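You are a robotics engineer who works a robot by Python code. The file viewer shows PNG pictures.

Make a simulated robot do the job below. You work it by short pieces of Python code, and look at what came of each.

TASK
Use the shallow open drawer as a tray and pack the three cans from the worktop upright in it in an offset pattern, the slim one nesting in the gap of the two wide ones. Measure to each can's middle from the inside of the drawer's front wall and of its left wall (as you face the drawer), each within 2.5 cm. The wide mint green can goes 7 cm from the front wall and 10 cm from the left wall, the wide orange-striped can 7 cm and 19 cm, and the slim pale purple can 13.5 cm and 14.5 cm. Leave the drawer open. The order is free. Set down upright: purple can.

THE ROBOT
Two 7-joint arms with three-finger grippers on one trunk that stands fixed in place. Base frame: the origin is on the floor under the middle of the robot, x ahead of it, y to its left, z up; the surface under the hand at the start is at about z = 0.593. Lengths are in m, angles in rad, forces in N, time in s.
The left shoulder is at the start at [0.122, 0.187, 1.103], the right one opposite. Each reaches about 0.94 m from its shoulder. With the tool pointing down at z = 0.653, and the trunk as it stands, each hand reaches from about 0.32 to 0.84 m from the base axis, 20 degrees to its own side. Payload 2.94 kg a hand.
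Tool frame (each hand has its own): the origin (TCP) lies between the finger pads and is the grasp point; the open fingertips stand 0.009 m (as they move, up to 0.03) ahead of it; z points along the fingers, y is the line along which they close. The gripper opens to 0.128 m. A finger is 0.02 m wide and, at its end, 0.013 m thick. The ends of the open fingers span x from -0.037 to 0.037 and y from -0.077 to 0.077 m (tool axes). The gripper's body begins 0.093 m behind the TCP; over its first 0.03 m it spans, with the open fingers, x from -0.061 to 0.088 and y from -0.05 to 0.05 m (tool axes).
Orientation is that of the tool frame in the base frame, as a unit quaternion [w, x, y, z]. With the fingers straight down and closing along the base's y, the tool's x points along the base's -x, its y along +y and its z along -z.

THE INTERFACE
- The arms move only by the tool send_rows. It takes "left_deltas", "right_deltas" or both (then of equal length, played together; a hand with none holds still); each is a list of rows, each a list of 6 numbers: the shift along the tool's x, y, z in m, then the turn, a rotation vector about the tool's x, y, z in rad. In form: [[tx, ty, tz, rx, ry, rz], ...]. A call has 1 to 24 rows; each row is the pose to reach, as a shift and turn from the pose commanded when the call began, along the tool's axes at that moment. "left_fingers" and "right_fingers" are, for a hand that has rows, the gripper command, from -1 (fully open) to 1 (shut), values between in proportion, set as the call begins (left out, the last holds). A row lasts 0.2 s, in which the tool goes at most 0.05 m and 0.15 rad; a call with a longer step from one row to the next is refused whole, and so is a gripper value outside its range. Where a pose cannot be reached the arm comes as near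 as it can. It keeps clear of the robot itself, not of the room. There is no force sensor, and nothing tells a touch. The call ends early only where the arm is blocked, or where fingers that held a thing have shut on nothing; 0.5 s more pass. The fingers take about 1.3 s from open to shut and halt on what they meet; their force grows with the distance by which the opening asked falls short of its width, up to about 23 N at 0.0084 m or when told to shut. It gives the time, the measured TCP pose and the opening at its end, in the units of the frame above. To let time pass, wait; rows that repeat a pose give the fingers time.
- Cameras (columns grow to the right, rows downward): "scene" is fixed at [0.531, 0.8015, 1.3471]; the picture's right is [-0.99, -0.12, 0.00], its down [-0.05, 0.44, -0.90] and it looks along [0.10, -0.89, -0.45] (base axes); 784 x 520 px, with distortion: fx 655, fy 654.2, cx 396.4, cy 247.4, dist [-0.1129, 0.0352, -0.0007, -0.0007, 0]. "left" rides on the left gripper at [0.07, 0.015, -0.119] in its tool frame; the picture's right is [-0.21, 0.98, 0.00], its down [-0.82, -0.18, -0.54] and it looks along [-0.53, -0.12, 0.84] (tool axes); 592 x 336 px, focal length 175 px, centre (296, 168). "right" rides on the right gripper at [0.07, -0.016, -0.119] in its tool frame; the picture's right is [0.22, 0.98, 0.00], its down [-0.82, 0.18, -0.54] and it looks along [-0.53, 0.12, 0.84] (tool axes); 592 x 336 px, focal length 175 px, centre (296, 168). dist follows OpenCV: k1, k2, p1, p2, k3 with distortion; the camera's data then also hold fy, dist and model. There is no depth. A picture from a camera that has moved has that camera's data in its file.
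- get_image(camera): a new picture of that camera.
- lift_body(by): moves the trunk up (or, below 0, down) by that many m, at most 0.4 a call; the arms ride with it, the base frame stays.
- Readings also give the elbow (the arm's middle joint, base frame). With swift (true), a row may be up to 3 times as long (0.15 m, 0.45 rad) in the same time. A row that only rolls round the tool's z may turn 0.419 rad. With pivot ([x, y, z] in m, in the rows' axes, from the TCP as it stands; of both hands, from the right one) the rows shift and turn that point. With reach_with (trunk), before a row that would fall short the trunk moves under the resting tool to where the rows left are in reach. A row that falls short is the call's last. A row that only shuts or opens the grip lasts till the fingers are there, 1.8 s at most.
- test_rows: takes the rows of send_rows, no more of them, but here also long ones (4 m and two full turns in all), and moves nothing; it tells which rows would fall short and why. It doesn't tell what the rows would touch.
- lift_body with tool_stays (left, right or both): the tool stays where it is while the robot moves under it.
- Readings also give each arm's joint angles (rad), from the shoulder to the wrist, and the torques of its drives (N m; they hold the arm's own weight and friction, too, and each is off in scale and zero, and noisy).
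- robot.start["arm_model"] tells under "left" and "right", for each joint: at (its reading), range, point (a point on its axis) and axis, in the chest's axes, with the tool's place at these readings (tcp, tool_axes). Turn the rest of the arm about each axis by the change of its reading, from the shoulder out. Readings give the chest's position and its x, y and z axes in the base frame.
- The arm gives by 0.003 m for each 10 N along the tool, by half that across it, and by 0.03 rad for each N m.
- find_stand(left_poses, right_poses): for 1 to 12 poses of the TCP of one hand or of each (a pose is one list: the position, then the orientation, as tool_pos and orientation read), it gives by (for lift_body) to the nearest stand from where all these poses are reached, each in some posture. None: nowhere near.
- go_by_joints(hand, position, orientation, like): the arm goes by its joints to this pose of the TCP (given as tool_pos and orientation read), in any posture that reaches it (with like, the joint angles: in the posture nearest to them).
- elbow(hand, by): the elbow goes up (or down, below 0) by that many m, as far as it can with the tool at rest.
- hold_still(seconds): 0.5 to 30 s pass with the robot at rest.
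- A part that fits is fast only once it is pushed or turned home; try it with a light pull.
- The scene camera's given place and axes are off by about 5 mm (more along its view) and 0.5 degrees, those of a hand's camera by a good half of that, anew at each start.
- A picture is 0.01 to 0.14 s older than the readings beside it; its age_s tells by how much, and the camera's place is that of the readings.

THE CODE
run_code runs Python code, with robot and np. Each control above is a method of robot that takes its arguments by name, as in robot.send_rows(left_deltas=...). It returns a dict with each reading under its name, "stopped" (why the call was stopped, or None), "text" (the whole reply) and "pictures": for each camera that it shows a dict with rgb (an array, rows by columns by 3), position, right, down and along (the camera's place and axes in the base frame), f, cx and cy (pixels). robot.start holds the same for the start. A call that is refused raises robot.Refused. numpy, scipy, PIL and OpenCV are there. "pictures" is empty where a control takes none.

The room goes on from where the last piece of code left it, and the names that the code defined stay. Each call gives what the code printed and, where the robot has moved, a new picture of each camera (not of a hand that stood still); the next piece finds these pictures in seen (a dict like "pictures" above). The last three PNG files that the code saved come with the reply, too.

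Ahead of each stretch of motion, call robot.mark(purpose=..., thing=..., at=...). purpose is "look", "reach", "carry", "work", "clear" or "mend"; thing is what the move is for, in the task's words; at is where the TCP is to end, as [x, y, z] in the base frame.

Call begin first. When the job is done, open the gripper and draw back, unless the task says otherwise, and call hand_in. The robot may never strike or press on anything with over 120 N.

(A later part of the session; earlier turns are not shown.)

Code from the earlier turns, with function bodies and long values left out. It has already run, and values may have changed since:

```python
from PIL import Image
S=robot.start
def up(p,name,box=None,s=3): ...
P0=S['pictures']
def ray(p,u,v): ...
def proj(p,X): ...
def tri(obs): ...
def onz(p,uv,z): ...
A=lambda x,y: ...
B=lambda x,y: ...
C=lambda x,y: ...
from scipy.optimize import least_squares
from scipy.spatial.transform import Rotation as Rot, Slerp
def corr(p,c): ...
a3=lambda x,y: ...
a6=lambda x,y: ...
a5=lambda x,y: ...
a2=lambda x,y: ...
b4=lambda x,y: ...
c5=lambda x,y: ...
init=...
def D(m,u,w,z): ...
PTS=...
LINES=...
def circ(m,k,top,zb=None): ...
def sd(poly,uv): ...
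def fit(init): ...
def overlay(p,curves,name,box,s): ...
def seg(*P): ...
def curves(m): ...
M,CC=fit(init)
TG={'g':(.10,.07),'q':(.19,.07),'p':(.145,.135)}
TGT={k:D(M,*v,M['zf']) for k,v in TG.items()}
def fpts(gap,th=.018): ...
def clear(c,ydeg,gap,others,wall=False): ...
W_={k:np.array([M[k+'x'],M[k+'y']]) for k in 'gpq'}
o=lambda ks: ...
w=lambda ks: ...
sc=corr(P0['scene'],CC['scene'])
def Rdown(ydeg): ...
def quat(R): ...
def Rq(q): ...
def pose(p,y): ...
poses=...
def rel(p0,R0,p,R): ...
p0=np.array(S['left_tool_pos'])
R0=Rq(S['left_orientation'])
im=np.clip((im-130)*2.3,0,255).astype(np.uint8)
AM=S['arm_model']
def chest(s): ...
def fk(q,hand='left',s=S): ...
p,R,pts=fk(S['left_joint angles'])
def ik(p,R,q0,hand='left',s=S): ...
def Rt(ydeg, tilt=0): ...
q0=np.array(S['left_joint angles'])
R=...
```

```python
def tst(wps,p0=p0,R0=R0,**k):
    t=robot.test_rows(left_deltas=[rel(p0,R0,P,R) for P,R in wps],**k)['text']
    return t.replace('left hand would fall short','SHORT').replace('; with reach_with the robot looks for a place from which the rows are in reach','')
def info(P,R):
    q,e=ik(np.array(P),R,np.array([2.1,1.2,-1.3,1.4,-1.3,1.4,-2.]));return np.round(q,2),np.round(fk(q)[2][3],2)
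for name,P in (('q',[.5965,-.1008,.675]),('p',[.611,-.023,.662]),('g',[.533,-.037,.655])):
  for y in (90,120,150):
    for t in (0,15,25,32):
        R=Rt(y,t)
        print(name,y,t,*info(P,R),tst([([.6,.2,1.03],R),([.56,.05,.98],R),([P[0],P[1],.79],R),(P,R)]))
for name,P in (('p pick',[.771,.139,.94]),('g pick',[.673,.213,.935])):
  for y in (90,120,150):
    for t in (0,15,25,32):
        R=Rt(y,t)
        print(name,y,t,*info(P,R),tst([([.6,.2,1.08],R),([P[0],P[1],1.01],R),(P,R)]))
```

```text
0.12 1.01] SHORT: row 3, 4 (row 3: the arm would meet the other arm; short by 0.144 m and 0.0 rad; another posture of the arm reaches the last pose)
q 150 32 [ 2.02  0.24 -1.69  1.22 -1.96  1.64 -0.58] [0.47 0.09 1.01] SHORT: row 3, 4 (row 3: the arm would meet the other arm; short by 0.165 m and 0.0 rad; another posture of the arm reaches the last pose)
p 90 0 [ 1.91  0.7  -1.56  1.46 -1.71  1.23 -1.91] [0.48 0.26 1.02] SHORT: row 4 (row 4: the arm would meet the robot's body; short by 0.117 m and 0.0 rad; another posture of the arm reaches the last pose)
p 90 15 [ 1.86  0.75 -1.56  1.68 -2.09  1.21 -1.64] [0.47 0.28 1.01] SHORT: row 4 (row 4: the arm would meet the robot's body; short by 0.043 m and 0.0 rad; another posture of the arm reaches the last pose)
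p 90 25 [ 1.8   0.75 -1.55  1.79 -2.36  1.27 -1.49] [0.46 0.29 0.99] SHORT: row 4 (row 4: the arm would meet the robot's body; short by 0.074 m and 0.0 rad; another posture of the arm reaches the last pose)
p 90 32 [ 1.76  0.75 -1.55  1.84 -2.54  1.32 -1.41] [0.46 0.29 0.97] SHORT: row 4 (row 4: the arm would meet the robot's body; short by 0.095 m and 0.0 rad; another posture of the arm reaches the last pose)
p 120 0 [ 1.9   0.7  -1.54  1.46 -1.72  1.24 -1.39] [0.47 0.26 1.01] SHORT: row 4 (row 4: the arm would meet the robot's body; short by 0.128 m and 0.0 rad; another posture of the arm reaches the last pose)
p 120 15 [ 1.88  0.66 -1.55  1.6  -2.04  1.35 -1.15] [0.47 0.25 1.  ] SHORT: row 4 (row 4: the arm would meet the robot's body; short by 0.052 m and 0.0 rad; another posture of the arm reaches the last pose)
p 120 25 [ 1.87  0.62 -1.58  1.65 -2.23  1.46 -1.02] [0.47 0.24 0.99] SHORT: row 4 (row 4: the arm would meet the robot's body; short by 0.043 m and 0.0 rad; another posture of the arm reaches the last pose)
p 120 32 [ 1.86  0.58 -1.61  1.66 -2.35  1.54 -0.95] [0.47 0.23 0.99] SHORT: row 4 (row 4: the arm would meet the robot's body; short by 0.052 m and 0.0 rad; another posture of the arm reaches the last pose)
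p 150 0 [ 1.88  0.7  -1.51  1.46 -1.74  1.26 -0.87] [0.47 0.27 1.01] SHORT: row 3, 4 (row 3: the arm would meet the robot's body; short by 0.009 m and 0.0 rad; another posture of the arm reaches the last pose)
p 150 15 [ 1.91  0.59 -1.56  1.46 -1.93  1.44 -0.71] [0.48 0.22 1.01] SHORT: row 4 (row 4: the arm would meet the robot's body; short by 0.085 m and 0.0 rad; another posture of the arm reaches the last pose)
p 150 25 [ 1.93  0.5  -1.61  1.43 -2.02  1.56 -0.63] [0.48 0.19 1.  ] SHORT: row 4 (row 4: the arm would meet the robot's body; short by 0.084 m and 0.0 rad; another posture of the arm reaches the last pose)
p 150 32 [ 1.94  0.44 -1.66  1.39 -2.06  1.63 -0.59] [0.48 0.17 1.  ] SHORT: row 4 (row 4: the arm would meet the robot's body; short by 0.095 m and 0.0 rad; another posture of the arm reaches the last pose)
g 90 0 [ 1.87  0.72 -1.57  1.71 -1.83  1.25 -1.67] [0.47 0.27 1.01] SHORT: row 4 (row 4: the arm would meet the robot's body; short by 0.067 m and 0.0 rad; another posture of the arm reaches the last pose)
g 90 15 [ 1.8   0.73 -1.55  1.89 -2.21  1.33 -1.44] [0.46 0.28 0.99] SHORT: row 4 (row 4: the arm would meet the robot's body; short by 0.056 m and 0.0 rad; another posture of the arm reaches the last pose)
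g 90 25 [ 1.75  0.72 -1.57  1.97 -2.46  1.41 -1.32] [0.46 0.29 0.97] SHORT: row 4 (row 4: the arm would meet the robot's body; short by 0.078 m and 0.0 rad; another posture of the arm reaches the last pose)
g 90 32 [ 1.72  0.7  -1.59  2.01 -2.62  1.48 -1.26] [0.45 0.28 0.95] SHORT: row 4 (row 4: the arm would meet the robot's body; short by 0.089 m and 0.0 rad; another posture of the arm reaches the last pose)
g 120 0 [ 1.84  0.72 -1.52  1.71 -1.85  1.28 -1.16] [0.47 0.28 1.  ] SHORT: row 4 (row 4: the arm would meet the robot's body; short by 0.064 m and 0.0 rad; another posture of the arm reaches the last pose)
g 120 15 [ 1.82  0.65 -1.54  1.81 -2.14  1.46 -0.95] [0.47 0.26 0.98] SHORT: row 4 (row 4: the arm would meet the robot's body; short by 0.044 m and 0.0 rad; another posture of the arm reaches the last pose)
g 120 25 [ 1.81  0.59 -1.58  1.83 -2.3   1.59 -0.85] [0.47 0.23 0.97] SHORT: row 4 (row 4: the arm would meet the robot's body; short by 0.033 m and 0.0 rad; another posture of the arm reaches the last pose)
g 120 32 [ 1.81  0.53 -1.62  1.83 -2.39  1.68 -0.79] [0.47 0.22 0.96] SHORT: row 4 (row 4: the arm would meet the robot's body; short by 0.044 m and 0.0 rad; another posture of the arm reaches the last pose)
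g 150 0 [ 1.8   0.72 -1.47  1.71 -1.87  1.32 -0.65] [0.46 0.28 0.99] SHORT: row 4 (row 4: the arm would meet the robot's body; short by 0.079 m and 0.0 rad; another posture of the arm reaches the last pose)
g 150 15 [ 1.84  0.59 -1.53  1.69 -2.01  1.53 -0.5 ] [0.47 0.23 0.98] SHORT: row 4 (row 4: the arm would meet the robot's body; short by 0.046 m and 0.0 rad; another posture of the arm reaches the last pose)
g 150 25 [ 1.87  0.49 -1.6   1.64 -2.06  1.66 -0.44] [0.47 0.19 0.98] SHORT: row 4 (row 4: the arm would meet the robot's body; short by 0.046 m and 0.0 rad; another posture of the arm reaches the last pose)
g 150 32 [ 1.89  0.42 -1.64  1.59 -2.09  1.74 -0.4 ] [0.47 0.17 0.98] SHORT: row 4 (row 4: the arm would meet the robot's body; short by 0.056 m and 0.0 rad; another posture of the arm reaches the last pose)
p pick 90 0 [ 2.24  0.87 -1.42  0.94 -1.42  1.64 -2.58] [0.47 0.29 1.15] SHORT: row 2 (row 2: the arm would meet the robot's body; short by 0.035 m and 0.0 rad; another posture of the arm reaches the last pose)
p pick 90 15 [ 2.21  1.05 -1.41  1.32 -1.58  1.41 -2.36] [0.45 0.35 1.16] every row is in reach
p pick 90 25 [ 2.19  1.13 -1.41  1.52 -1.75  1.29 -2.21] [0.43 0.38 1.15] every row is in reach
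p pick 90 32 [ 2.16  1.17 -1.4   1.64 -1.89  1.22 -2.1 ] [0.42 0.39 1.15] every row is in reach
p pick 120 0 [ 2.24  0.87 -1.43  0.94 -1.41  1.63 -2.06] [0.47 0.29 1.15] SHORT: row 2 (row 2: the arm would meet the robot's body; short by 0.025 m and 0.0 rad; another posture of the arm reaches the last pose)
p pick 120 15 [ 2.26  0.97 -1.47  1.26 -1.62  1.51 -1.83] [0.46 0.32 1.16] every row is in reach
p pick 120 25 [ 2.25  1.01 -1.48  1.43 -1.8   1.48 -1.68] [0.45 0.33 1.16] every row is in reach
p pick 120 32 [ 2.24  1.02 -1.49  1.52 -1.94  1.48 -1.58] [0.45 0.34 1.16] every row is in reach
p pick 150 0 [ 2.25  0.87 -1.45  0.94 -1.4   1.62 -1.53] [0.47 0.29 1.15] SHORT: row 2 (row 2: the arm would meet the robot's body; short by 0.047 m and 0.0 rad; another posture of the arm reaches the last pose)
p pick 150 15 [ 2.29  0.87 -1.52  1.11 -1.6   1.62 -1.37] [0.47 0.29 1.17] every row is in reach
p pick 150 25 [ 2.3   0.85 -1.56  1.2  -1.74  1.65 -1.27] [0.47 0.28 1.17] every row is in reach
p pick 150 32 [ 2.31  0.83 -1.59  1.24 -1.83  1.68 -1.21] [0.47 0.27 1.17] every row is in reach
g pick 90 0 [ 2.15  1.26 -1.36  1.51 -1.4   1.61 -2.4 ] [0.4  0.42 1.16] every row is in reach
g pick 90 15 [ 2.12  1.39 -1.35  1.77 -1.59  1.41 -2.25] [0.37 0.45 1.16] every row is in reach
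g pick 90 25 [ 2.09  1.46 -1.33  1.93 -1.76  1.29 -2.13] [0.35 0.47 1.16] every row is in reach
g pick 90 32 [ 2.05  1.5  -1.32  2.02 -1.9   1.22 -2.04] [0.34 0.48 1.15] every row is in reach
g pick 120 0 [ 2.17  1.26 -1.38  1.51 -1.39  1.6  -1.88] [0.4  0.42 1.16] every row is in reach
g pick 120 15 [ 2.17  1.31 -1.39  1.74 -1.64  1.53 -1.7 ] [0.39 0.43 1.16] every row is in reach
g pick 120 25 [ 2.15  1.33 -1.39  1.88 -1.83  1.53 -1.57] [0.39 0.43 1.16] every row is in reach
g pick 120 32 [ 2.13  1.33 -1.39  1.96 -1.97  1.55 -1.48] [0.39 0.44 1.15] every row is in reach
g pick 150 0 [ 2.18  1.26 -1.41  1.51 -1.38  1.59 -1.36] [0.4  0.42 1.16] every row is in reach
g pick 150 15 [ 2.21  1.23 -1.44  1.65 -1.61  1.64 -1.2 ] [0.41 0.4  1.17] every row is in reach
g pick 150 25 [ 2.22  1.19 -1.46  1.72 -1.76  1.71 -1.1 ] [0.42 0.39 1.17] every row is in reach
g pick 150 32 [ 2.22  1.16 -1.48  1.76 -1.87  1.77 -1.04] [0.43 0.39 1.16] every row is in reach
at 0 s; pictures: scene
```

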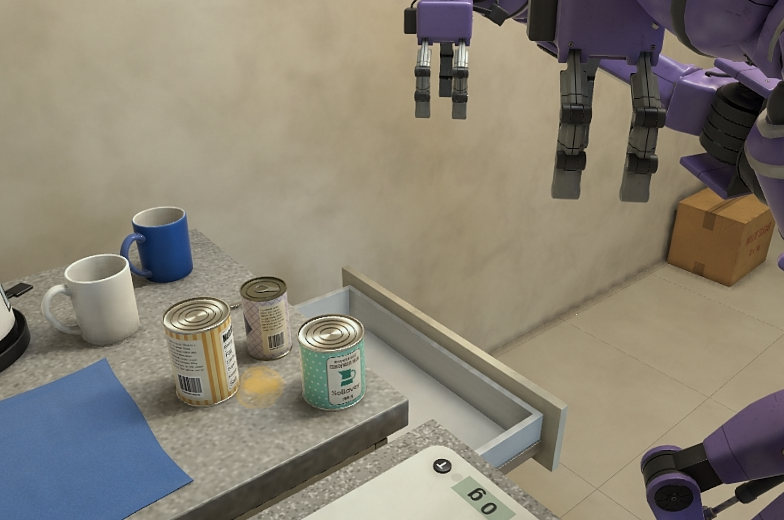

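```python
def pz(P,R): return [float(v) for v in P]+quat(R)
PL={'q':[.5965,-.1008,.675],'p':[.611,-.023,.662],'g':[.533,-.037,.655]}
PK={'q':[.82,.225,.952],'p':[.771,.139,.94],'g':[.673,.213,.935]}
for k in 'qpg':
    for t in (0,15,25):
        print(k,t,'place',[(y,robot.find_stand(left_poses=[pz(PL[k],Rt(y,t))])['by']) for y in (60,90,120,150,180)],'pick',[(y,robot.find_stand(left_poses=[pz(PK[k],Rt(y,t)),pz(np.add(PK[k],[0,0,.06]),Rt(y,t))])['by']) for y in (90,120,150)])
pr0=np.array(S['right_tool_pos']);Rr0=Rq(S['right_orientation'])
def tst2(wps,pr,**k):
    n=len(wps)
    t=robot.test_rows(left_deltas=[rel(p0,R0,P,R) for P,R in wps],right_deltas=[rel(pr0,Rr0,pr,Rr0)]*n,**k)['text']
    return t.replace('; with reach_with the robot looks for a place from which the rows are in reach','')
R=Rt(110,22);P=np.array(PL['q'])
wps=[([.6,.2,1.03],R),([.56,.05,.98],R),([P[0],P[1],.79],R),(P,R)]
print(tst2(wps,[.45,-.45,1.1]))
try: print(tst2(wps,[.45,-.45,1.1],reach_with='trunk'))
except Exception as e: print('ERR',e)
```

```text
q 0 place [(60, -0.1), (90, -0.1), (120, -0.1), (150, -0.1), (180, -0.1)] pick [(90, None), (120, None), (150, None)]
q 15 place [(60, 0.0), (90, 0.0), (120, 0.0), (150, -0.1), (180, -0.1)] pick [(90, 0.0), (120, 0.0), (150, None)]
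q 25 place [(60, 0.0), (90, 0.0), (120, 0.0), (150, -0.1), (180, -0.1)] pick [(90, 0.0), (120, 0.0), (150, 0.0)]
p 0 place [(60, -0.1), (90, -0.1), (120, -0.1), (150, -0.1), (180, -0.1)] pick [(90, 0.0), (120, 0.0), (150, 0.0)]
p 15 place [(60, 0.0), (90, 0.0), (120, 0.0), (150, -0.1), (180, -0.1)] pick [(90, 0.0), (120, 0.0), (150, 0.0)]
p 25 place [(60, 0.0), (90, 0.0), (120, 0.0), (150, -0.1), (180, -0.1)] pick [(90, 0.0), (120, 0.0), (150, 0.0)]
g 0 place [(60, 0.0), (90, 0.0), (120, 0.0), (150, 0.0), (180, 0.0)] pick [(90, 0.0), (120, 0.0), (150, 0.0)]
g 15 place [(60, 0.0), (90, 0.0), (120, 0.0), (150, 0.0), (180, 0.0)] pick [(90, 0.0), (120, 0.0), (150, 0.0)]
g 25 place [(60, 0.0), (90, 0.0), (120, 0.0), (150, 0.0), (180, -0.1)] pick [(90, 0.0), (120, 0.0), (150, 0.0)]
left hand would fall short: row 4 (row 4: the arm would meet the robot's body; short by 0.008 m and 0.0 rad; another posture of the arm reaches the last pose)
left hand would fall short: row 4 (row 4: the arm would meet the robot's body; short by 0.008 m and 0.0 rad; another posture of the arm reaches the last pose)
at 0 s; pictures: scene
```

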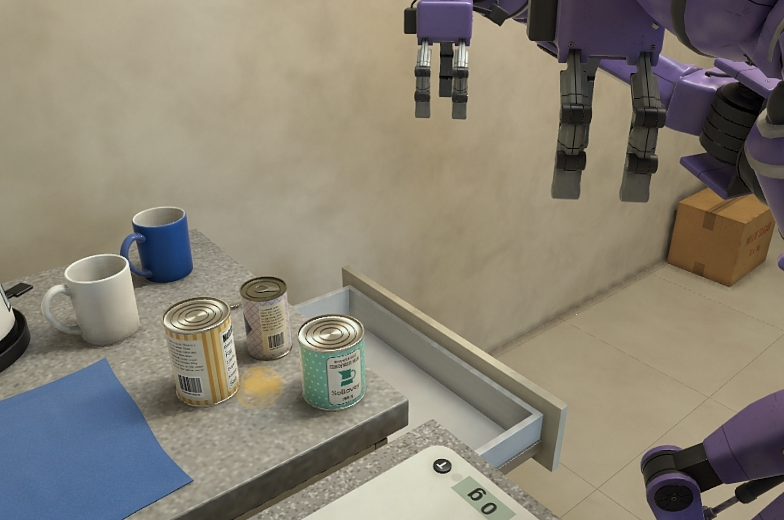

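```python
f1=pz(PL['q'],Rt(120,0));f2=pose([.8,.225,.8],135)
for k in 'qpg':
    for t in (0,10,15,20,25,30):
        print(k,t,[(y,[robot.find_stand(left_poses=[f,pz(PK[k],Rt(y,t)),pz(np.add(PK[k],[-.02,0,.06]),Rt(y,t))])['by'] for f in (f1,f2)]) for y in (90,120,150)])
for k in 'qpg':
    for t in (0,15,25):
        print('margin',k,t,[robot.find_stand(left_poses=[pz(np.add(PL[k],[0,-d,-d]),Rt(90,t))])['by'] for d in (-.04,-.02,0,.02,.04,.06,.08,.1)])
```

```text
q 0 [(90, [None, None]), (120, [None, None]), (150, [None, None])]
q 10 [(90, [0.0, None]), (120, [-0.1, -0.1]), (150, [None, None])]
q 15 [(90, [-0.1, -0.1]), (120, [-0.1, -0.1]), (150, [None, None])]
q 20 [(90, [-0.1, -0.1]), (120, [-0.1, -0.1]), (150, [0.0, None])]
q 25 [(90, [-0.1, -0.1]), (120, [-0.1, -0.1]), (150, [-0.1, -0.1])]
q 30 [(90, [-0.1, -0.1]), (120, [-0.1, -0.1]), (150, [-0.1, -0.1])]
p 0 [(90, [-0.1, -0.1]), (120, [-0.1, -0.1]), (150, [-0.1, -0.1])]
p 10 [(90, [-0.1, -0.1]), (120, [0.0, -0.2]), (150, [0.0, -0.2])]
p 15 [(90, [-0.1, -0.1]), (120, [0.0, -0.2]), (150, [-0.1, -0.1])]
p 20 [(90, [-0.1, -0.1]), (120, [-0.1, -0.1]), (150, [0.0, -0.2])]
p 25 [(90, [-0.1, -0.1]), (120, [-0.1, -0.1]), (150, [0.0, -0.2])]
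p 30 [(90, [-0.1, -0.2]), (120, [-0.1, -0.1]), (150, [0.0, -0.2])]
g 0 [(90, [-0.1, -0.1]), (120, [-0.1, -0.1]), (150, [-0.1, -0.1])]
g 10 [(90, [-0.1, -0.2]), (120, [-0.1, -0.2]), (150, [0.0, None])]
g 15 [(90, [-0.1, -0.2]), (120, [-0.1, -0.2]), (150, [0.0, None])]
g 20 [(90, [-0.1, -0.2]), (120, [-0.1, -0.2]), (150, [-0.1, -0.1])]
g 25 [(90, [-0.1, -0.2]), (120, [-0.1, -0.2]), (150, [-0.1, -0.1])]
g 30 [(90, [-0.1, -0.2]), (120, [-0.1, -0.2]), (150, [0.0, None])]
margin q 0 [0.0, -0.1, -0.1, -0.1, -0.1, -0.1, -0.1, -0.1]
margin q 15 [0.0, 0.0, 0.0, 0.0, -0.1, -0.1, -0.1, -0.2]
margin q 25 [0.0, 0.0, 0.0, 0.0, 0.0, -0.1, -0.1, -0.1]
margin p 0 [0.0, 0.0, -0.1, -0.1, -0.1, -0.1, -0.1, -0.1]
margin p 15 [0.0, 0.0, 0.0, 0.0, 0.0, -0.1, -0.1, -0.1]
margin p 25 [0.0, 0.0, 0.0, 0.0, 0.0, 0.0, -0.1, -0.1]
margin g 0 [0.0, 0.0, 0.0, 0.0, 0.0, 0.0, -0.1, -0.1]
margin g 15 [0.0, 0.0, 0.0, 0.0, 0.0, 0.0, 0.0, -0.1]
margin g 25 [0.0, 0.0, 0.0, 0.0, 0.0, 0.0, 0.0, 0.0]
at 0 s; pictures: scene
```

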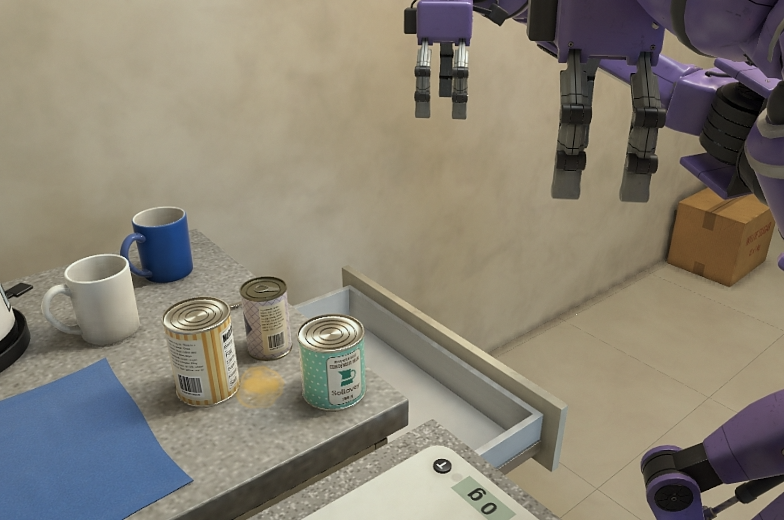

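```python
up(P0['scene'],'a.png',(520,200,784,520),4)
up(P0['left'],'b.png',(130,0,330,120),7)
up(P0['right'],'c.png',None,2)
sc=corr(P0['scene'],CC['scene']);lc=corr(P0['left'],CC['left'])
for uv in ((672,497),(640,470),(660,447),(784,410)):
    o_,d=ray(sc,*uv);print(uv,[np.round(o_+d*(y-o_[1])/d[1],3) for y in (0,.05,.1,.15)])
for uv in ((185,25),(222,20),(260,8)):
    print(uv,[np.round(onz(lc,uv,z),3) for z in (.45,.55,.65,.75)])
```

```text
(672, 497) [array([0.169, 0.   , 0.517]), array([0.191, 0.05 , 0.569]), array([0.214, 0.1  , 0.621]), array([0.236, 0.15 , 0.673])]
(640, 470) [array([0.232, 0.   , 0.574]), array([0.25 , 0.05 , 0.622]), array([0.269, 0.1  , 0.67 ]), array([0.288, 0.15 , 0.719])]
(660, 447) [array([0.209, 0.   , 0.625]), array([0.23, 0.05, 0.67]), array([0.25 , 0.1  , 0.715]), array([0.27, 0.15, 0.76])]
(784, 410) [array([0.038, 0.   , 0.71 ]), array([0.069, 0.05 , 0.75 ]), array([0.1 , 0.1 , 0.79]), array([0.131, 0.15 , 0.83 ])]
(185, 25) [array([ 0.183, -0.125,  0.45 ]), array([ 0.204, -0.08 ,  0.55 ]), array([ 0.225, -0.035,  0.65 ]), array([0.247, 0.01 , 0.75 ])]
(222, 20) [array([0.199, 0.014, 0.45 ]), array([0.218, 0.043, 0.55 ]), array([0.237, 0.071, 0.65 ]), array([0.257, 0.1  , 0.75 ])]
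(260, 8) [array([0.197, 0.161, 0.45 ]), array([0.217, 0.172, 0.55 ]), array([0.236, 0.183, 0.65 ]), array([0.256, 0.194, 0.75 ])]
at 0 s; pictures: a.png, b.png, c.png
```

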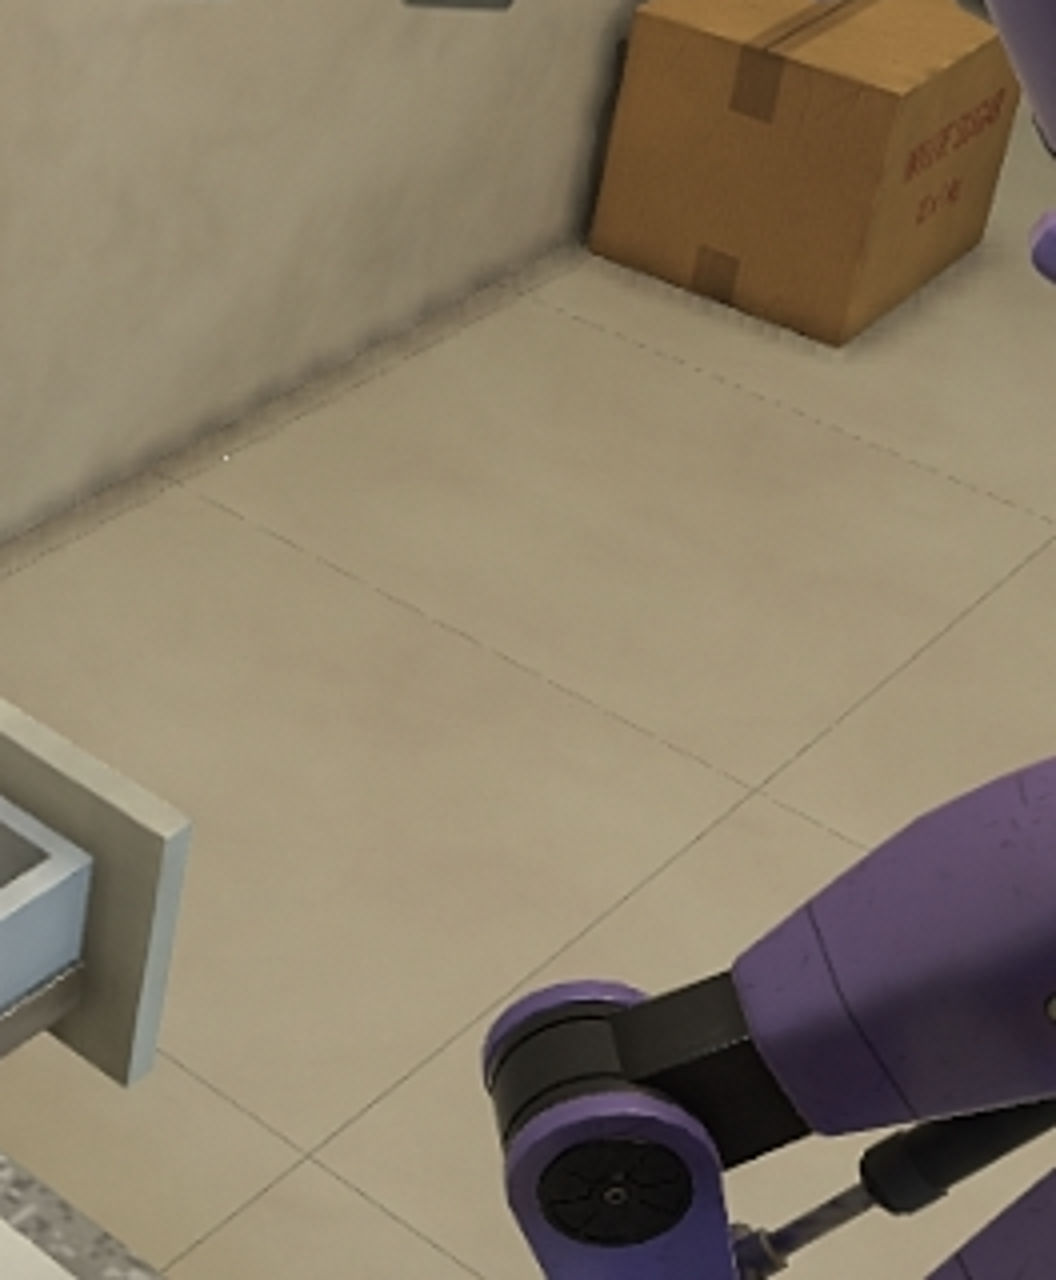

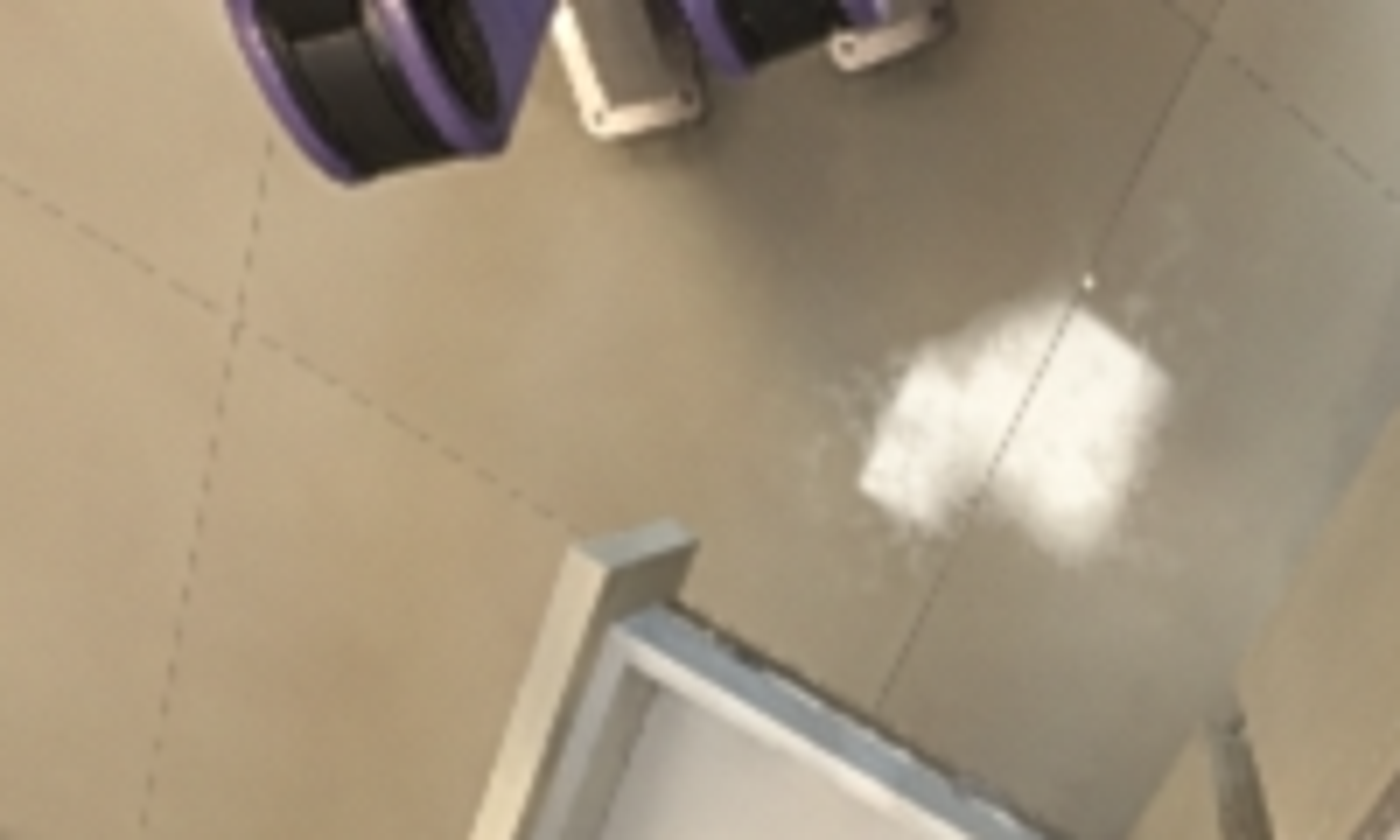

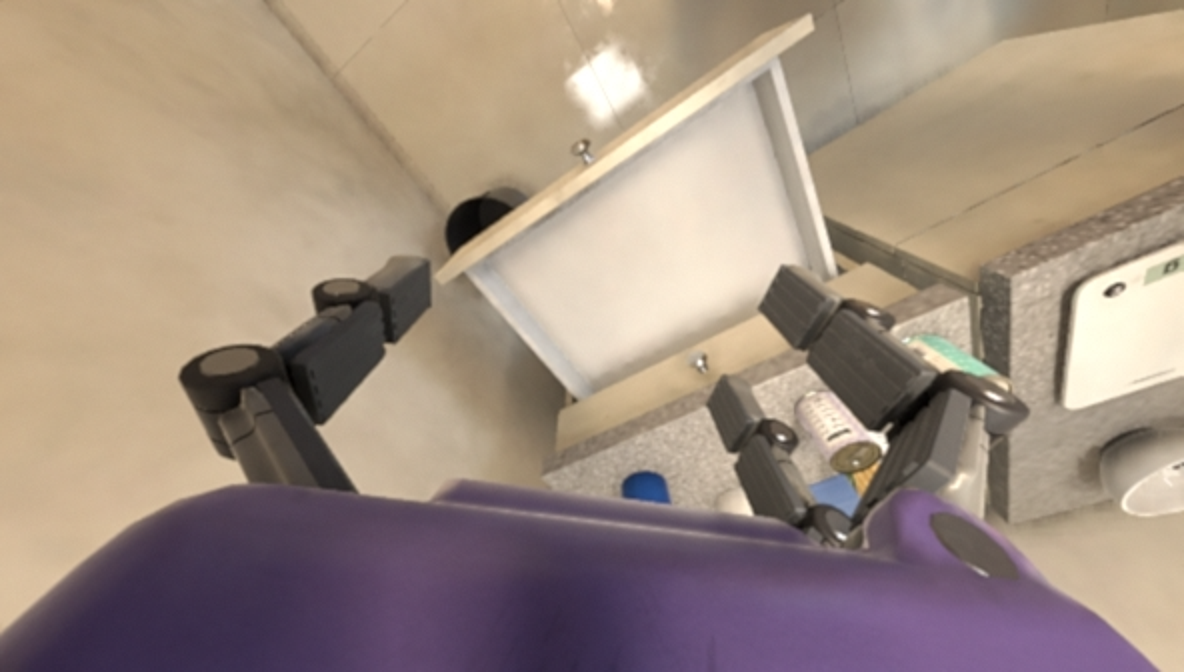

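```python
robot.mark(purpose='reach',thing='wide orange-striped can',at=[0.82,0.225,0.955])
st=robot.lift_body(by=-0.1)
print(st['text'])
print('wall',onz(sc,(500,352),0),onz(sc,(665,262),0))
```

```text
t: 1.8
left_tool_pos: [0.4291, 0.2373, 1.0741]
left_orientation: [-0.003, 0.0, 1.0, 0.0]
left_finger_gap: 0.128
left_joint angles: [2.824, 1.691, -1.346, 2.065, -0.881, 1.991, -2.016]
left_joint torques: [9.41, -5.14, 3.58, -4.37, -0.05, 0.12, 0.03]
left_elbow: [0.2788, 0.4952, 1.1558]
right_tool_pos: [0.5891, -0.2173, 0.9944]
right_orientation: [-0.021, 0.0, 1.0, 0.001]
right_finger_gap: 0.1278
right_joint angles: [2.25, 1.388, -0.995, 1.71, -1.262, 1.993, -2.199]
right_joint torques: [15.29, 3.0, 13.19, -2.21, -0.12, 0.03, 0.0]
right_elbow: [0.3911, -0.4449, 1.0946]
trunk travel left (down, up): [-0.209, 0.338]
chest position: [0.0941, 0.0007, 1.009]
chest axes: [[0.7752, 0.0, -0.6317], [0.0, 1.0, 0.0], [0.6317, 0.0, 0.7752]]
stopped: the arm was blocked (arm near the robot's body); the commanded pose is now the measured one
the right hand was carried 0.012 m aside
wall [ 0.3913 -1.1284  0.    ] [-0.3737 -1.904   0.    ]
at 2 s; pictures: scene, right, left
```

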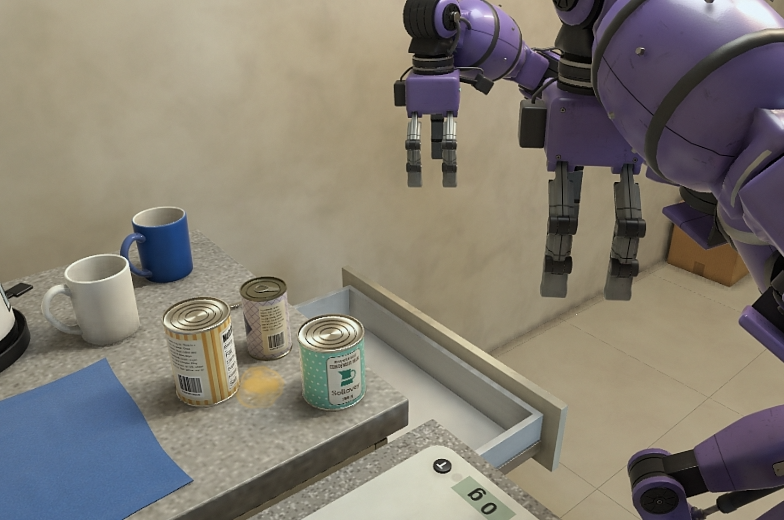

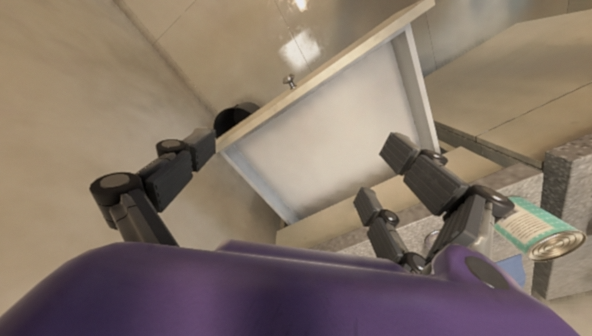

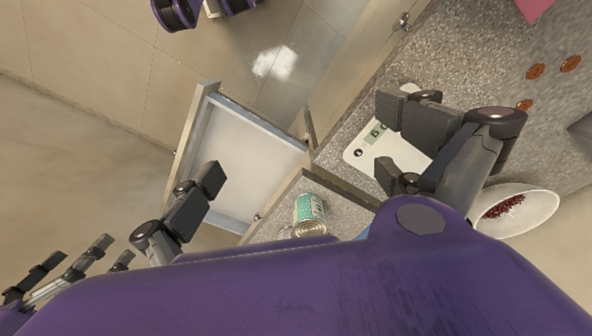

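```python
P1=dict(seen);S1=st
def cur(h='left'): return np.array(st[h+'_tool_pos']),Rq(st[h+'_orientation'])
def tst(wps,pr=None):
    p0,R0=cur();k={}
    if pr is not None: k['right_deltas']=[rel(*cur('right'),*pr)]*len(wps)
    t=robot.test_rows(left_deltas=[rel(p0,R0,P,R) for P,R in wps],**k)['text']
    return t.replace('hand would fall short','SHORT').replace('; with reach_with the robot looks for a place from which the rows are in reach','').replace('the arm would meet ','').replace('another posture of the arm reaches the last pose','other posture ok')
PR=([.55,-.42,.97],Rt(100,5))
for t in (12,16,20,25):
  for y in (105,120,135):
    R=Rt(y,t);k='q';P=np.array(PL[k]);K=np.array(PK[k])
    for y2 in (70,110):
        R2=Rt(y2,t)
        print(t,y,y2,tst([([.65,.23,1.06],R),(K+[-.005,0,.065],R),(K,R),(K+[-.01,0,.11],R),([.6,.06,1.05],R2),([P[0],P[1]+.02,.82],R2),(P,R2)],PR))
```

```text
12 105 70 left SHORT: row 2 (row 2: the robot's body; short by 0.029 m and 0.0 rad; other posture ok)
12 105 110 left SHORT: row 2, 7 (row 2: the robot's body; short by 0.029 m and 0.0 rad; other posture ok)
12 120 70 left SHORT: row 2, 7 (row 2: the robot's body; short by 0.042 m and 0.0 rad; other posture ok)
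12 120 110 left SHORT: row 2, 7 (row 2: the robot's body; short by 0.042 m and 0.0 rad; other posture ok)
12 135 70 left SHORT: row 2, 3, 7 (row 2: the robot's body; short by 0.041 m and 0.0 rad; other posture ok)
12 135 110 left SHORT: row 2, 3, 7 (row 2: the robot's body; short by 0.041 m and 0.0 rad; other posture ok)
16 105 70 left SHORT: row 2, 7 (row 2: the robot's body; short by 0.011 m and 0.0 rad; other posture ok)
16 105 110 left SHORT: row 2, 7 (row 2: the robot's body; short by 0.011 m and 0.0 rad; other posture ok)
16 120 70 left SHORT: row 2 (row 2: the robot's body; short by 0.032 m and 0.0 rad; other posture ok)
16 120 110 left SHORT: row 2, 7 (row 2: the robot's body; short by 0.032 m and 0.0 rad; other posture ok)
16 135 70 left SHORT: row 2 (row 2: the robot's body; short by 0.032 m and 0.0 rad; other posture ok)
16 135 110 left SHORT: row 2 (row 2: the robot's body; short by 0.032 m and 0.0 rad; other posture ok)
20 105 70 every row is in reach
20 105 110 every row is in reach
20 120 70 left SHORT: row 7 (row 7: the robot's body; short by 0.012 m and 0.0 rad; other posture ok)
20 120 110 every row is in reach
20 135 70 left SHORT: row 2 (row 2: the robot's body; short by 0.011 m and 0.0 rad; other posture ok)
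20 135 110 left SHORT: row 2 (row 2: the robot's body; short by 0.011 m and 0.0 rad; other posture ok)
25 105 70 left SHORT: row 7 (row 7: the robot's body; short by 0.049 m and 0.0 rad; other posture ok)
25 105 110 every row is in reach
25 120 70 left SHORT: row 7 (row 7: the robot's body; short by 0.047 m and 0.0 rad; other posture ok)
25 120 110 every row is in reach
25 135 70 left SHORT: row 7 (row 7: the robot's body; short by 0.047 m and 0.0 rad; other posture ok)
25 135 110 every row is in reach
at 2 s; pictures: scene
```

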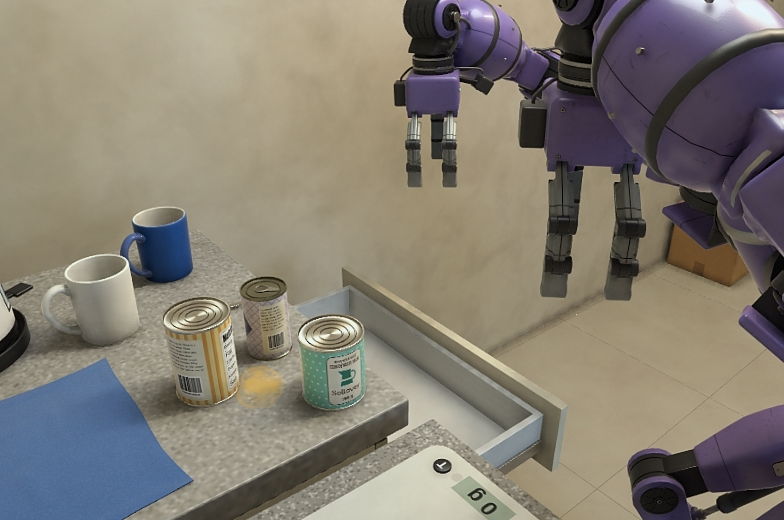

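```python
for k,ts,ys,y2s in (('p',(0,10,15,20,25),(90,150),(140,150,160)),('g',(0,10,20),(90,),(90,))):
  for t in ts:
    for y in ys:
      R=Rt(y,t);P=np.array(PL[k]);K=np.array(PK[k])
      for y2 in y2s:
        R2=Rt(y2,t)
        print(k,t,y,y2,tst([([.6,.1,1.03],R),(K+[-.003,0,.055],R),(K,R),(K+[-.01,-.01,.03],R),([.61,.03,.96],R2),([P[0],P[1],.79],R2),(P,R2)],PR))
```

```text
p 0 90 140 left SHORT: row 2, 7 (row 2: the robot's body; short by 0.022 m and 0.0 rad; other posture ok)
p 0 90 150 left SHORT: row 2, 7 (row 2: the robot's body; short by 0.022 m and 0.0 rad; other posture ok)
p 0 90 160 left SHORT: row 2, 7 (row 2: the robot's body; short by 0.022 m and 0.0 rad; other posture ok)
p 0 150 140 left SHORT: row 2, 7 (row 2: the robot's body; short by 0.022 m and 0.0 rad; other posture ok)
p 0 150 150 left SHORT: row 2, 7 (row 2: the robot's body; short by 0.022 m and 0.0 rad; other posture ok)
p 0 150 160 left SHORT: row 2, 7 (row 2: the robot's body; short by 0.022 m and 0.0 rad; other posture ok)
p 10 90 140 left SHORT: row 7 (row 7: the robot's body; short by 0.042 m and 0.0 rad; other posture ok)
p 10 90 150 left SHORT: row 7 (row 7: the robot's body; short by 0.043 m and 0.0 rad; other posture ok)
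p 10 90 160 left SHORT: row 7 (row 7: the robot's body; short by 0.043 m and 0.0 rad; other posture ok)
p 10 150 140 left SHORT: row 7 (row 7: the robot's body; short by 0.04 m and 0.0 rad; other posture ok)
p 10 150 150 left SHORT: row 7 (row 7: the robot's body; short by 0.041 m and 0.0 rad; other posture ok)
p 10 150 160 left SHORT: row 7 (row 7: the robot's body; short by 0.043 m and 0.0 rad; other posture ok)
p 15 90 140 left SHORT: row 7 (row 7: the robot's body; short by 0.021 m and 0.0 rad; other posture ok)
p 15 90 150 left SHORT: row 7 (row 7: the robot's body; short by 0.041 m and 0.0 rad; other posture ok)
p 15 90 160 left SHORT: row 7 (row 7: the robot's body; short by 0.043 m and 0.0 rad; other posture ok)
p 15 150 140 left SHORT: row 7 (row 7: the robot's body; short by 0.021 m and 0.0 rad; other posture ok)
p 15 150 150 left SHORT: row 7 (row 7: the robot's body; short by 0.031 m and 0.0 rad; other posture ok)
p 15 150 160 left SHORT: row 7 (row 7: the robot's body; short by 0.053 m and 0.0 rad; other posture ok)
p 20 90 140 left SHORT: row 7 (row 7: the robot's body; short by 0.021 m and 0.0 rad; other posture ok)
p 20 90 150 left SHORT: row 7 (row 7: the robot's body; short by 0.031 m and 0.0 rad; other posture ok)
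p 20 90 160 left SHORT: row 7 (row 7: the robot's body; short by 0.042 m and 0.0 rad; other posture ok)
p 20 150 140 left SHORT: row 7 (row 7: the robot's body; short by 0.032 m and 0.0 rad; other posture ok)
p 20 150 150 left SHORT: row 7 (row 7: the robot's body; short by 0.031 m and 0.0 rad; other posture ok)
p 20 150 160 left SHORT: row 7 (row 7: the robot's body; short by 0.053 m and 0.0 rad; other posture ok)
p 25 90 140 left SHORT: row 7 (row 7: the robot's body; short by 0.02 m and 0.0 rad; other posture ok)
p 25 90 150 left SHORT: row 7 (row 7: the robot's body; short by 0.032 m and 0.0 rad; other posture ok)
p 25 90 160 left SHORT: row 7 (row 7: the robot's body; short by 0.042 m and 0.0 rad; other posture ok)
p 25 150 140 left SHORT: row 7 (row 7: the robot's body; short by 0.02 m and 0.0 rad; other posture ok)
p 25 150 150 left SHORT: row 7 (row 7: the robot's body; short by 0.031 m and 0.0 rad; other posture ok)
p 25 150 160 left SHORT: row 7 (row 7: the robot's body; short by 0.053 m and 0.0 rad; other posture ok)
g 0 90 90 left SHORT: row 7 (row 7: the robot's body; short by 0.031 m and 0.0 rad; other posture ok)
g 10 90 90 every row is in reach
g 20 90 90 left SHORT: row 7 (row 7: the robot's body; short by 0.033 m and 0.0 rad; other posture ok)
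at 2 s; pictures: scene
```

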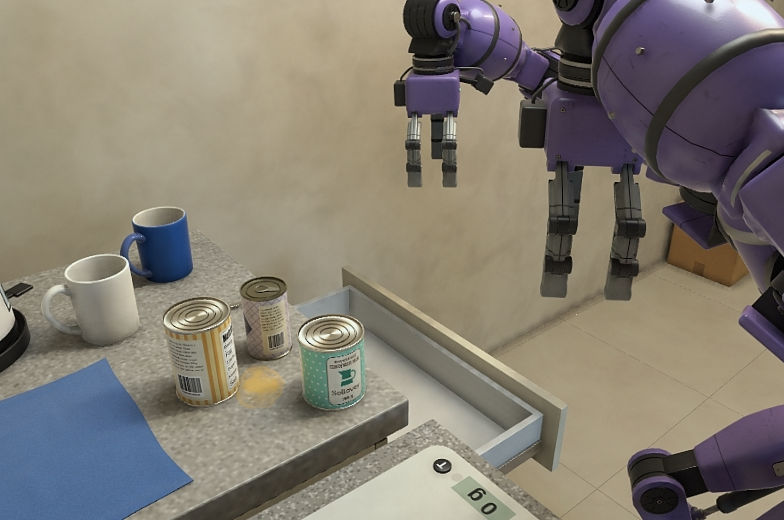

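```python
from scipy.ndimage import gaussian_filter1d
CMD={h:cur(h) for h in ('left','right')}
G=lambda g:float(1-2*g/.128)
def path(h,wps,blend=.02,vmax=.045,n=None,nin=2.,nout=3.):
    P=[CMD[h][0]]+[np.array(w[0],float) for w in wps];R=Rot.concatenate([CMD[h][1]]+[w[1] for w in wps])
    L=np.r_[0,np.cumsum([max(np.linalg.norm(P[i+1]-P[i]),(R[i].inv()*R[i+1]).magnitude()/3,1e-5) for i in range(len(wps))])]
    s=np.linspace(0,L[-1],400);X=np.stack([np.interp(s,L,np.array(P)[:,i]) for i in range(3)],1)
    if len(wps)>1:
        E=np.r_[2*X[0]-X[:0:-1],X,2*X[-1]-X[-2::-1]];X=gaussian_filter1d(E,min(blend/s[1],95),axis=0)[399:799]
    def prof(n):
        i=np.arange(n);v=np.minimum(1,np.minimum((i+.7)/nin,(n-i-.5)/nout));return v/v.sum()
    if n is None:
        n=1
        while prof(n).max()*L[-1]>vmax:n+=1
    u=np.clip(np.cumsum(prof(n))*L[-1],0,L[-1]);sl=Slerp(L,R)
    return [(np.array([np.interp(a,s,X[:,i]) for i in range(3)]),sl(a)) for a in u]
def rows(h,ps): return [rel(*CMD[h],*p) for p in ps]
def show():
    print('t',st['t'],'stopped',st['stopped'],'\npos',st['left_tool_pos'],'cmd',CMD['left'][0],'roterr',(cur()[1]*CMD['left'][1].inv()).as_rotvec(),'gap',st['left_finger_gap'],'\nq',st['left_joint angles'],'tau',st['left_joint torques'],'\nelbow',st['left_elbow'],'chest',st['chest position'])
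def go(ps,gap=None,rps=None,check=True,**k):
    global st
    a=dict(left_deltas=rows('left',ps))
    if rps: a['right_deltas']=rows('right',rps)
    if check:
        t=robot.test_rows(**a)['text']
        if 'every row' not in t: print('NOT SENT:',t);return False
    if gap is not None: a['left_fingers']=G(gap)
    st=robot.send_rows(**a,**k)
    if st['stopped']:
        print(st['text'])
        for h in CMD: CMD[h]=cur(h)
    else:
        CMD['left']=ps[-1]
        if rps: CMD['right']=rps[-1]
    show();return not st['stopped']
RQ=Rt(120,25)
ps=path('left',[([.72,.215,1.055],Rt(115,22)),([.803,.218,1.025],RQ)])
rps=path('right',[([.56,-.42,.97],Rt(140,12))],n=len(ps))
print(len(ps))
robot.mark(purpose='reach',thing='wide orange-striped can',at=[0.816,0.222,0.955])
go(ps,.105,rps)
```

```text
11
NOT SENT: right hand would fall short: row 7, 8, 9, 10, 11 (row 7: joint 7 at its end (1 is at the shoulder); short by 0.02 m and 0.087 rad; another posture of the arm reaches the last pose; with reach_with the robot looks for a place from which the rows are in reach)
at 2 s; pictures: scene
```

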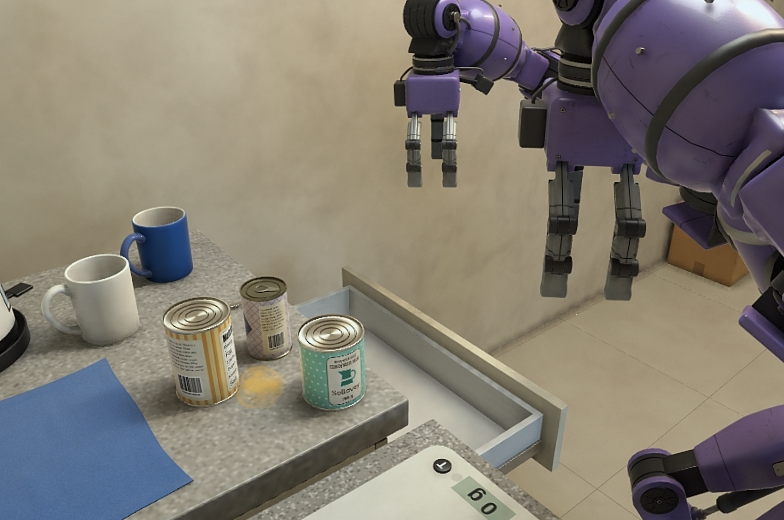

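```python
def handcam(h,P,R):
    s=1 if h=='left' else -1
    return dict(position=np.array(P)+R.apply([.07,.015*s,-.119]),right=R.apply([-.213*s,.977,0]),down=R.apply([-.822,-.18*s,-.54]),along=R.apply([-.528,-.116*s,.841]),f=175.3,cx=296,cy=168)
PR=(np.array([.58,-.41,.97]),Rot.from_rotvec([np.radians(22),0,0])*Rt(92,0))
print(proj(handcam('right',*PR),np.array([TGT[k]+[0,0,h] for k in 'gqp' for h in (0,.09)])))
rps=path('right',[PR],n=len(ps))
go(ps,.105,rps)
```

```text
[[361.3013  83.9123]
 [381.6783  91.2618]
 [337.9588 101.0524]
 [355.0323 110.5882]
 [354.3333 108.8143]
 [372.084  118.5595]]
t: 2.6
left_tool_pos: [0.4347, 0.2368, 1.0739]
left_orientation: [0.0, -0.003, 1.0, 0.0]
left_finger_gap: 0.1047
left_joint angles: [2.815, 1.682, -1.337, 2.051, -0.892, 1.993, -2.018]
left_joint torques: [8.63, -4.45, 3.7, -4.32, -0.1, 0.11, -0.1]
left_elbow: [0.2847, 0.4917, 1.1576]
right_tool_pos: [0.5896, -0.2193, 0.9943]
right_orientation: [-0.02, -0.001, 1.0, 0.005]
right_finger_gap: 0.1278
right_joint angles: [2.269, 1.398, -1.018, 1.707, -1.251, 1.984, -2.211]
right_joint torques: [14.13, 2.04, 11.91, -2.52, -0.03, 0.15, -0.14]
right_elbow: [0.387, -0.445, 1.0922]
left joints allow a turn about the tool's z of: [0.175, -5.061]
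right joints allow a turn about the tool's z of: [0.175, -0.698]
trunk travel left (down, up): [-0.209, 0.338]
chest position: [0.094, 0.0003, 1.0062]
chest axes: [[0.7746, 0.0, -0.6325], [0.0, 1.0, 0.0], [0.6325, 0.0, 0.7746]]
stopped in row 2 (left hand): the arm was blocked (arm near the robot's body); the commanded pose is now the measured one
t 2.6 stopped stopped in row 2 (left hand): the arm was blocked (arm near the robot's body); the commanded pose is now the measured one 
pos [0.4347, 0.2368, 1.0739] cmd [0.4347 0.2368 1.0739] roterr [0. 0. 0.] gap 0.1047 
q [2.815, 1.682, -1.337, 2.051, -0.892, 1.993, -2.018] tau [8.63, -4.45, 3.7, -4.32, -0.1, 0.11, -0.1] 
elbow [0.2847, 0.4917, 1.1576] chest [0.094, 0.0003, 1.0062]
at 3 s; pictures: scene, left
```

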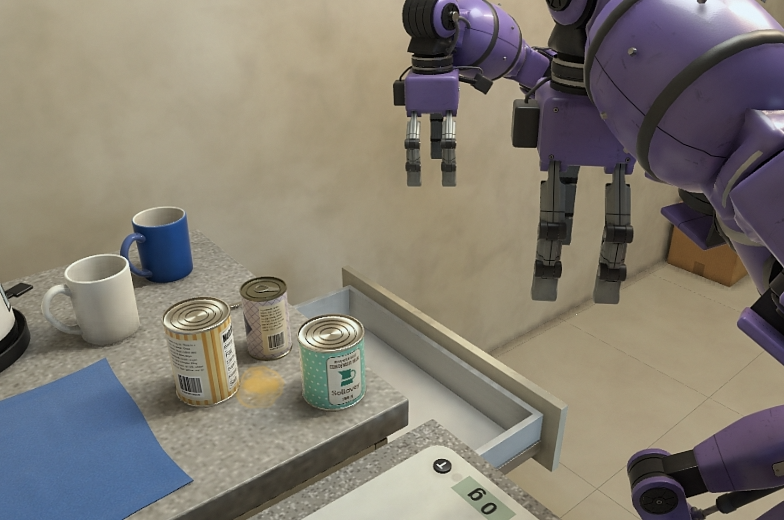

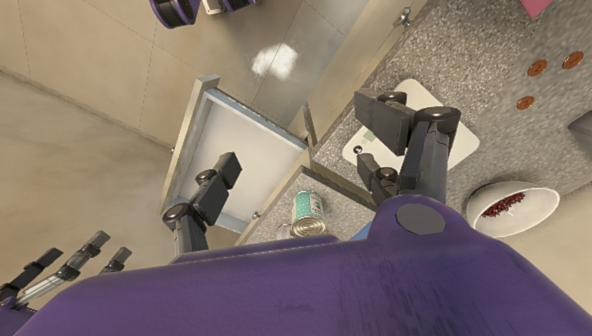

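```python
p_,R_=cur()
for d in ([1,0,0],[-1,0,0],[0,1,0],[0,-1,0],[0,0,1],[0,0,-1]):
    print(d,tst([(p_+np.array(d)*s,R_) for s in (.01,.02,.04,.08,.12)]))
for d in ([1,0,0],[-1,0,0],[0,1,0],[0,-1,0],[0,0,1],[0,0,-1]):
    print('rot',d,tst([(p_,Rot.from_rotvec(np.array(d)*s)*R_) for s in (.05,.1,.2,.3,.5)]))
print(fk(st['left_joint angles'],'left',st))
up(seen['scene'],'a.png',(384,0,784,400),3)
```

```text
[1, 0, 0] every row is in reach
[-1, 0, 0] every row is in reach
[0, 1, 0] left SHORT: row 3, 4, 5 (row 3: joint 1, 6 at its end (1 is at the shoulder); short by 0.005 m and 0.0 rad; other posture ok)
[0, -1, 0] every row is in reach
[0, 0, 1] left SHORT: row 3, 4, 5 (row 3: joint 1, 6 at its end (1 is at the shoulder); short by 0.017 m and 0.0 rad; other posture ok)
[0, 0, -1] every row is in reach
rot [1, 0, 0] left SHORT: row 3, 4, 5 (row 3: joint 1, 6 at its end (1 is at the shoulder); short by 0.001 m and 0.105 rad; other posture ok)
rot [-1, 0, 0] every row is in reach
rot [0, 1, 0] left SHORT: row 4, 5 (row 4: joint 1, 6 at its end (1 is at the shoulder); short by 0.002 m and 0.122 rad; other posture ok)
rot [0, -1, 0] every row is in reach
rot [0, 0, 1] every row is in reach
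rot [0, 0, -1] every row is in reach
(array([0.4348, 0.2365, 1.0733]), Rotation.from_matrix(array([[-1.    , -0.0045, -0.0005],
                            [-0.0045,  1.    , -0.0001],
                            [ 0.0005, -0.0001, -1.    ]])), array([[0.1095, 0.1259, 0.9935],
       [0.1402, 0.1865, 1.0203],
       [0.1771, 0.2832, 1.055 ],
       [0.2827, 0.4944, 1.1558],
       [0.3439, 0.4241, 1.2177],
       [0.4349, 0.2365, 1.3113],
       [0.4349, 0.2365, 1.2563]]))
at 3 s; pictures: scene, a.png
```

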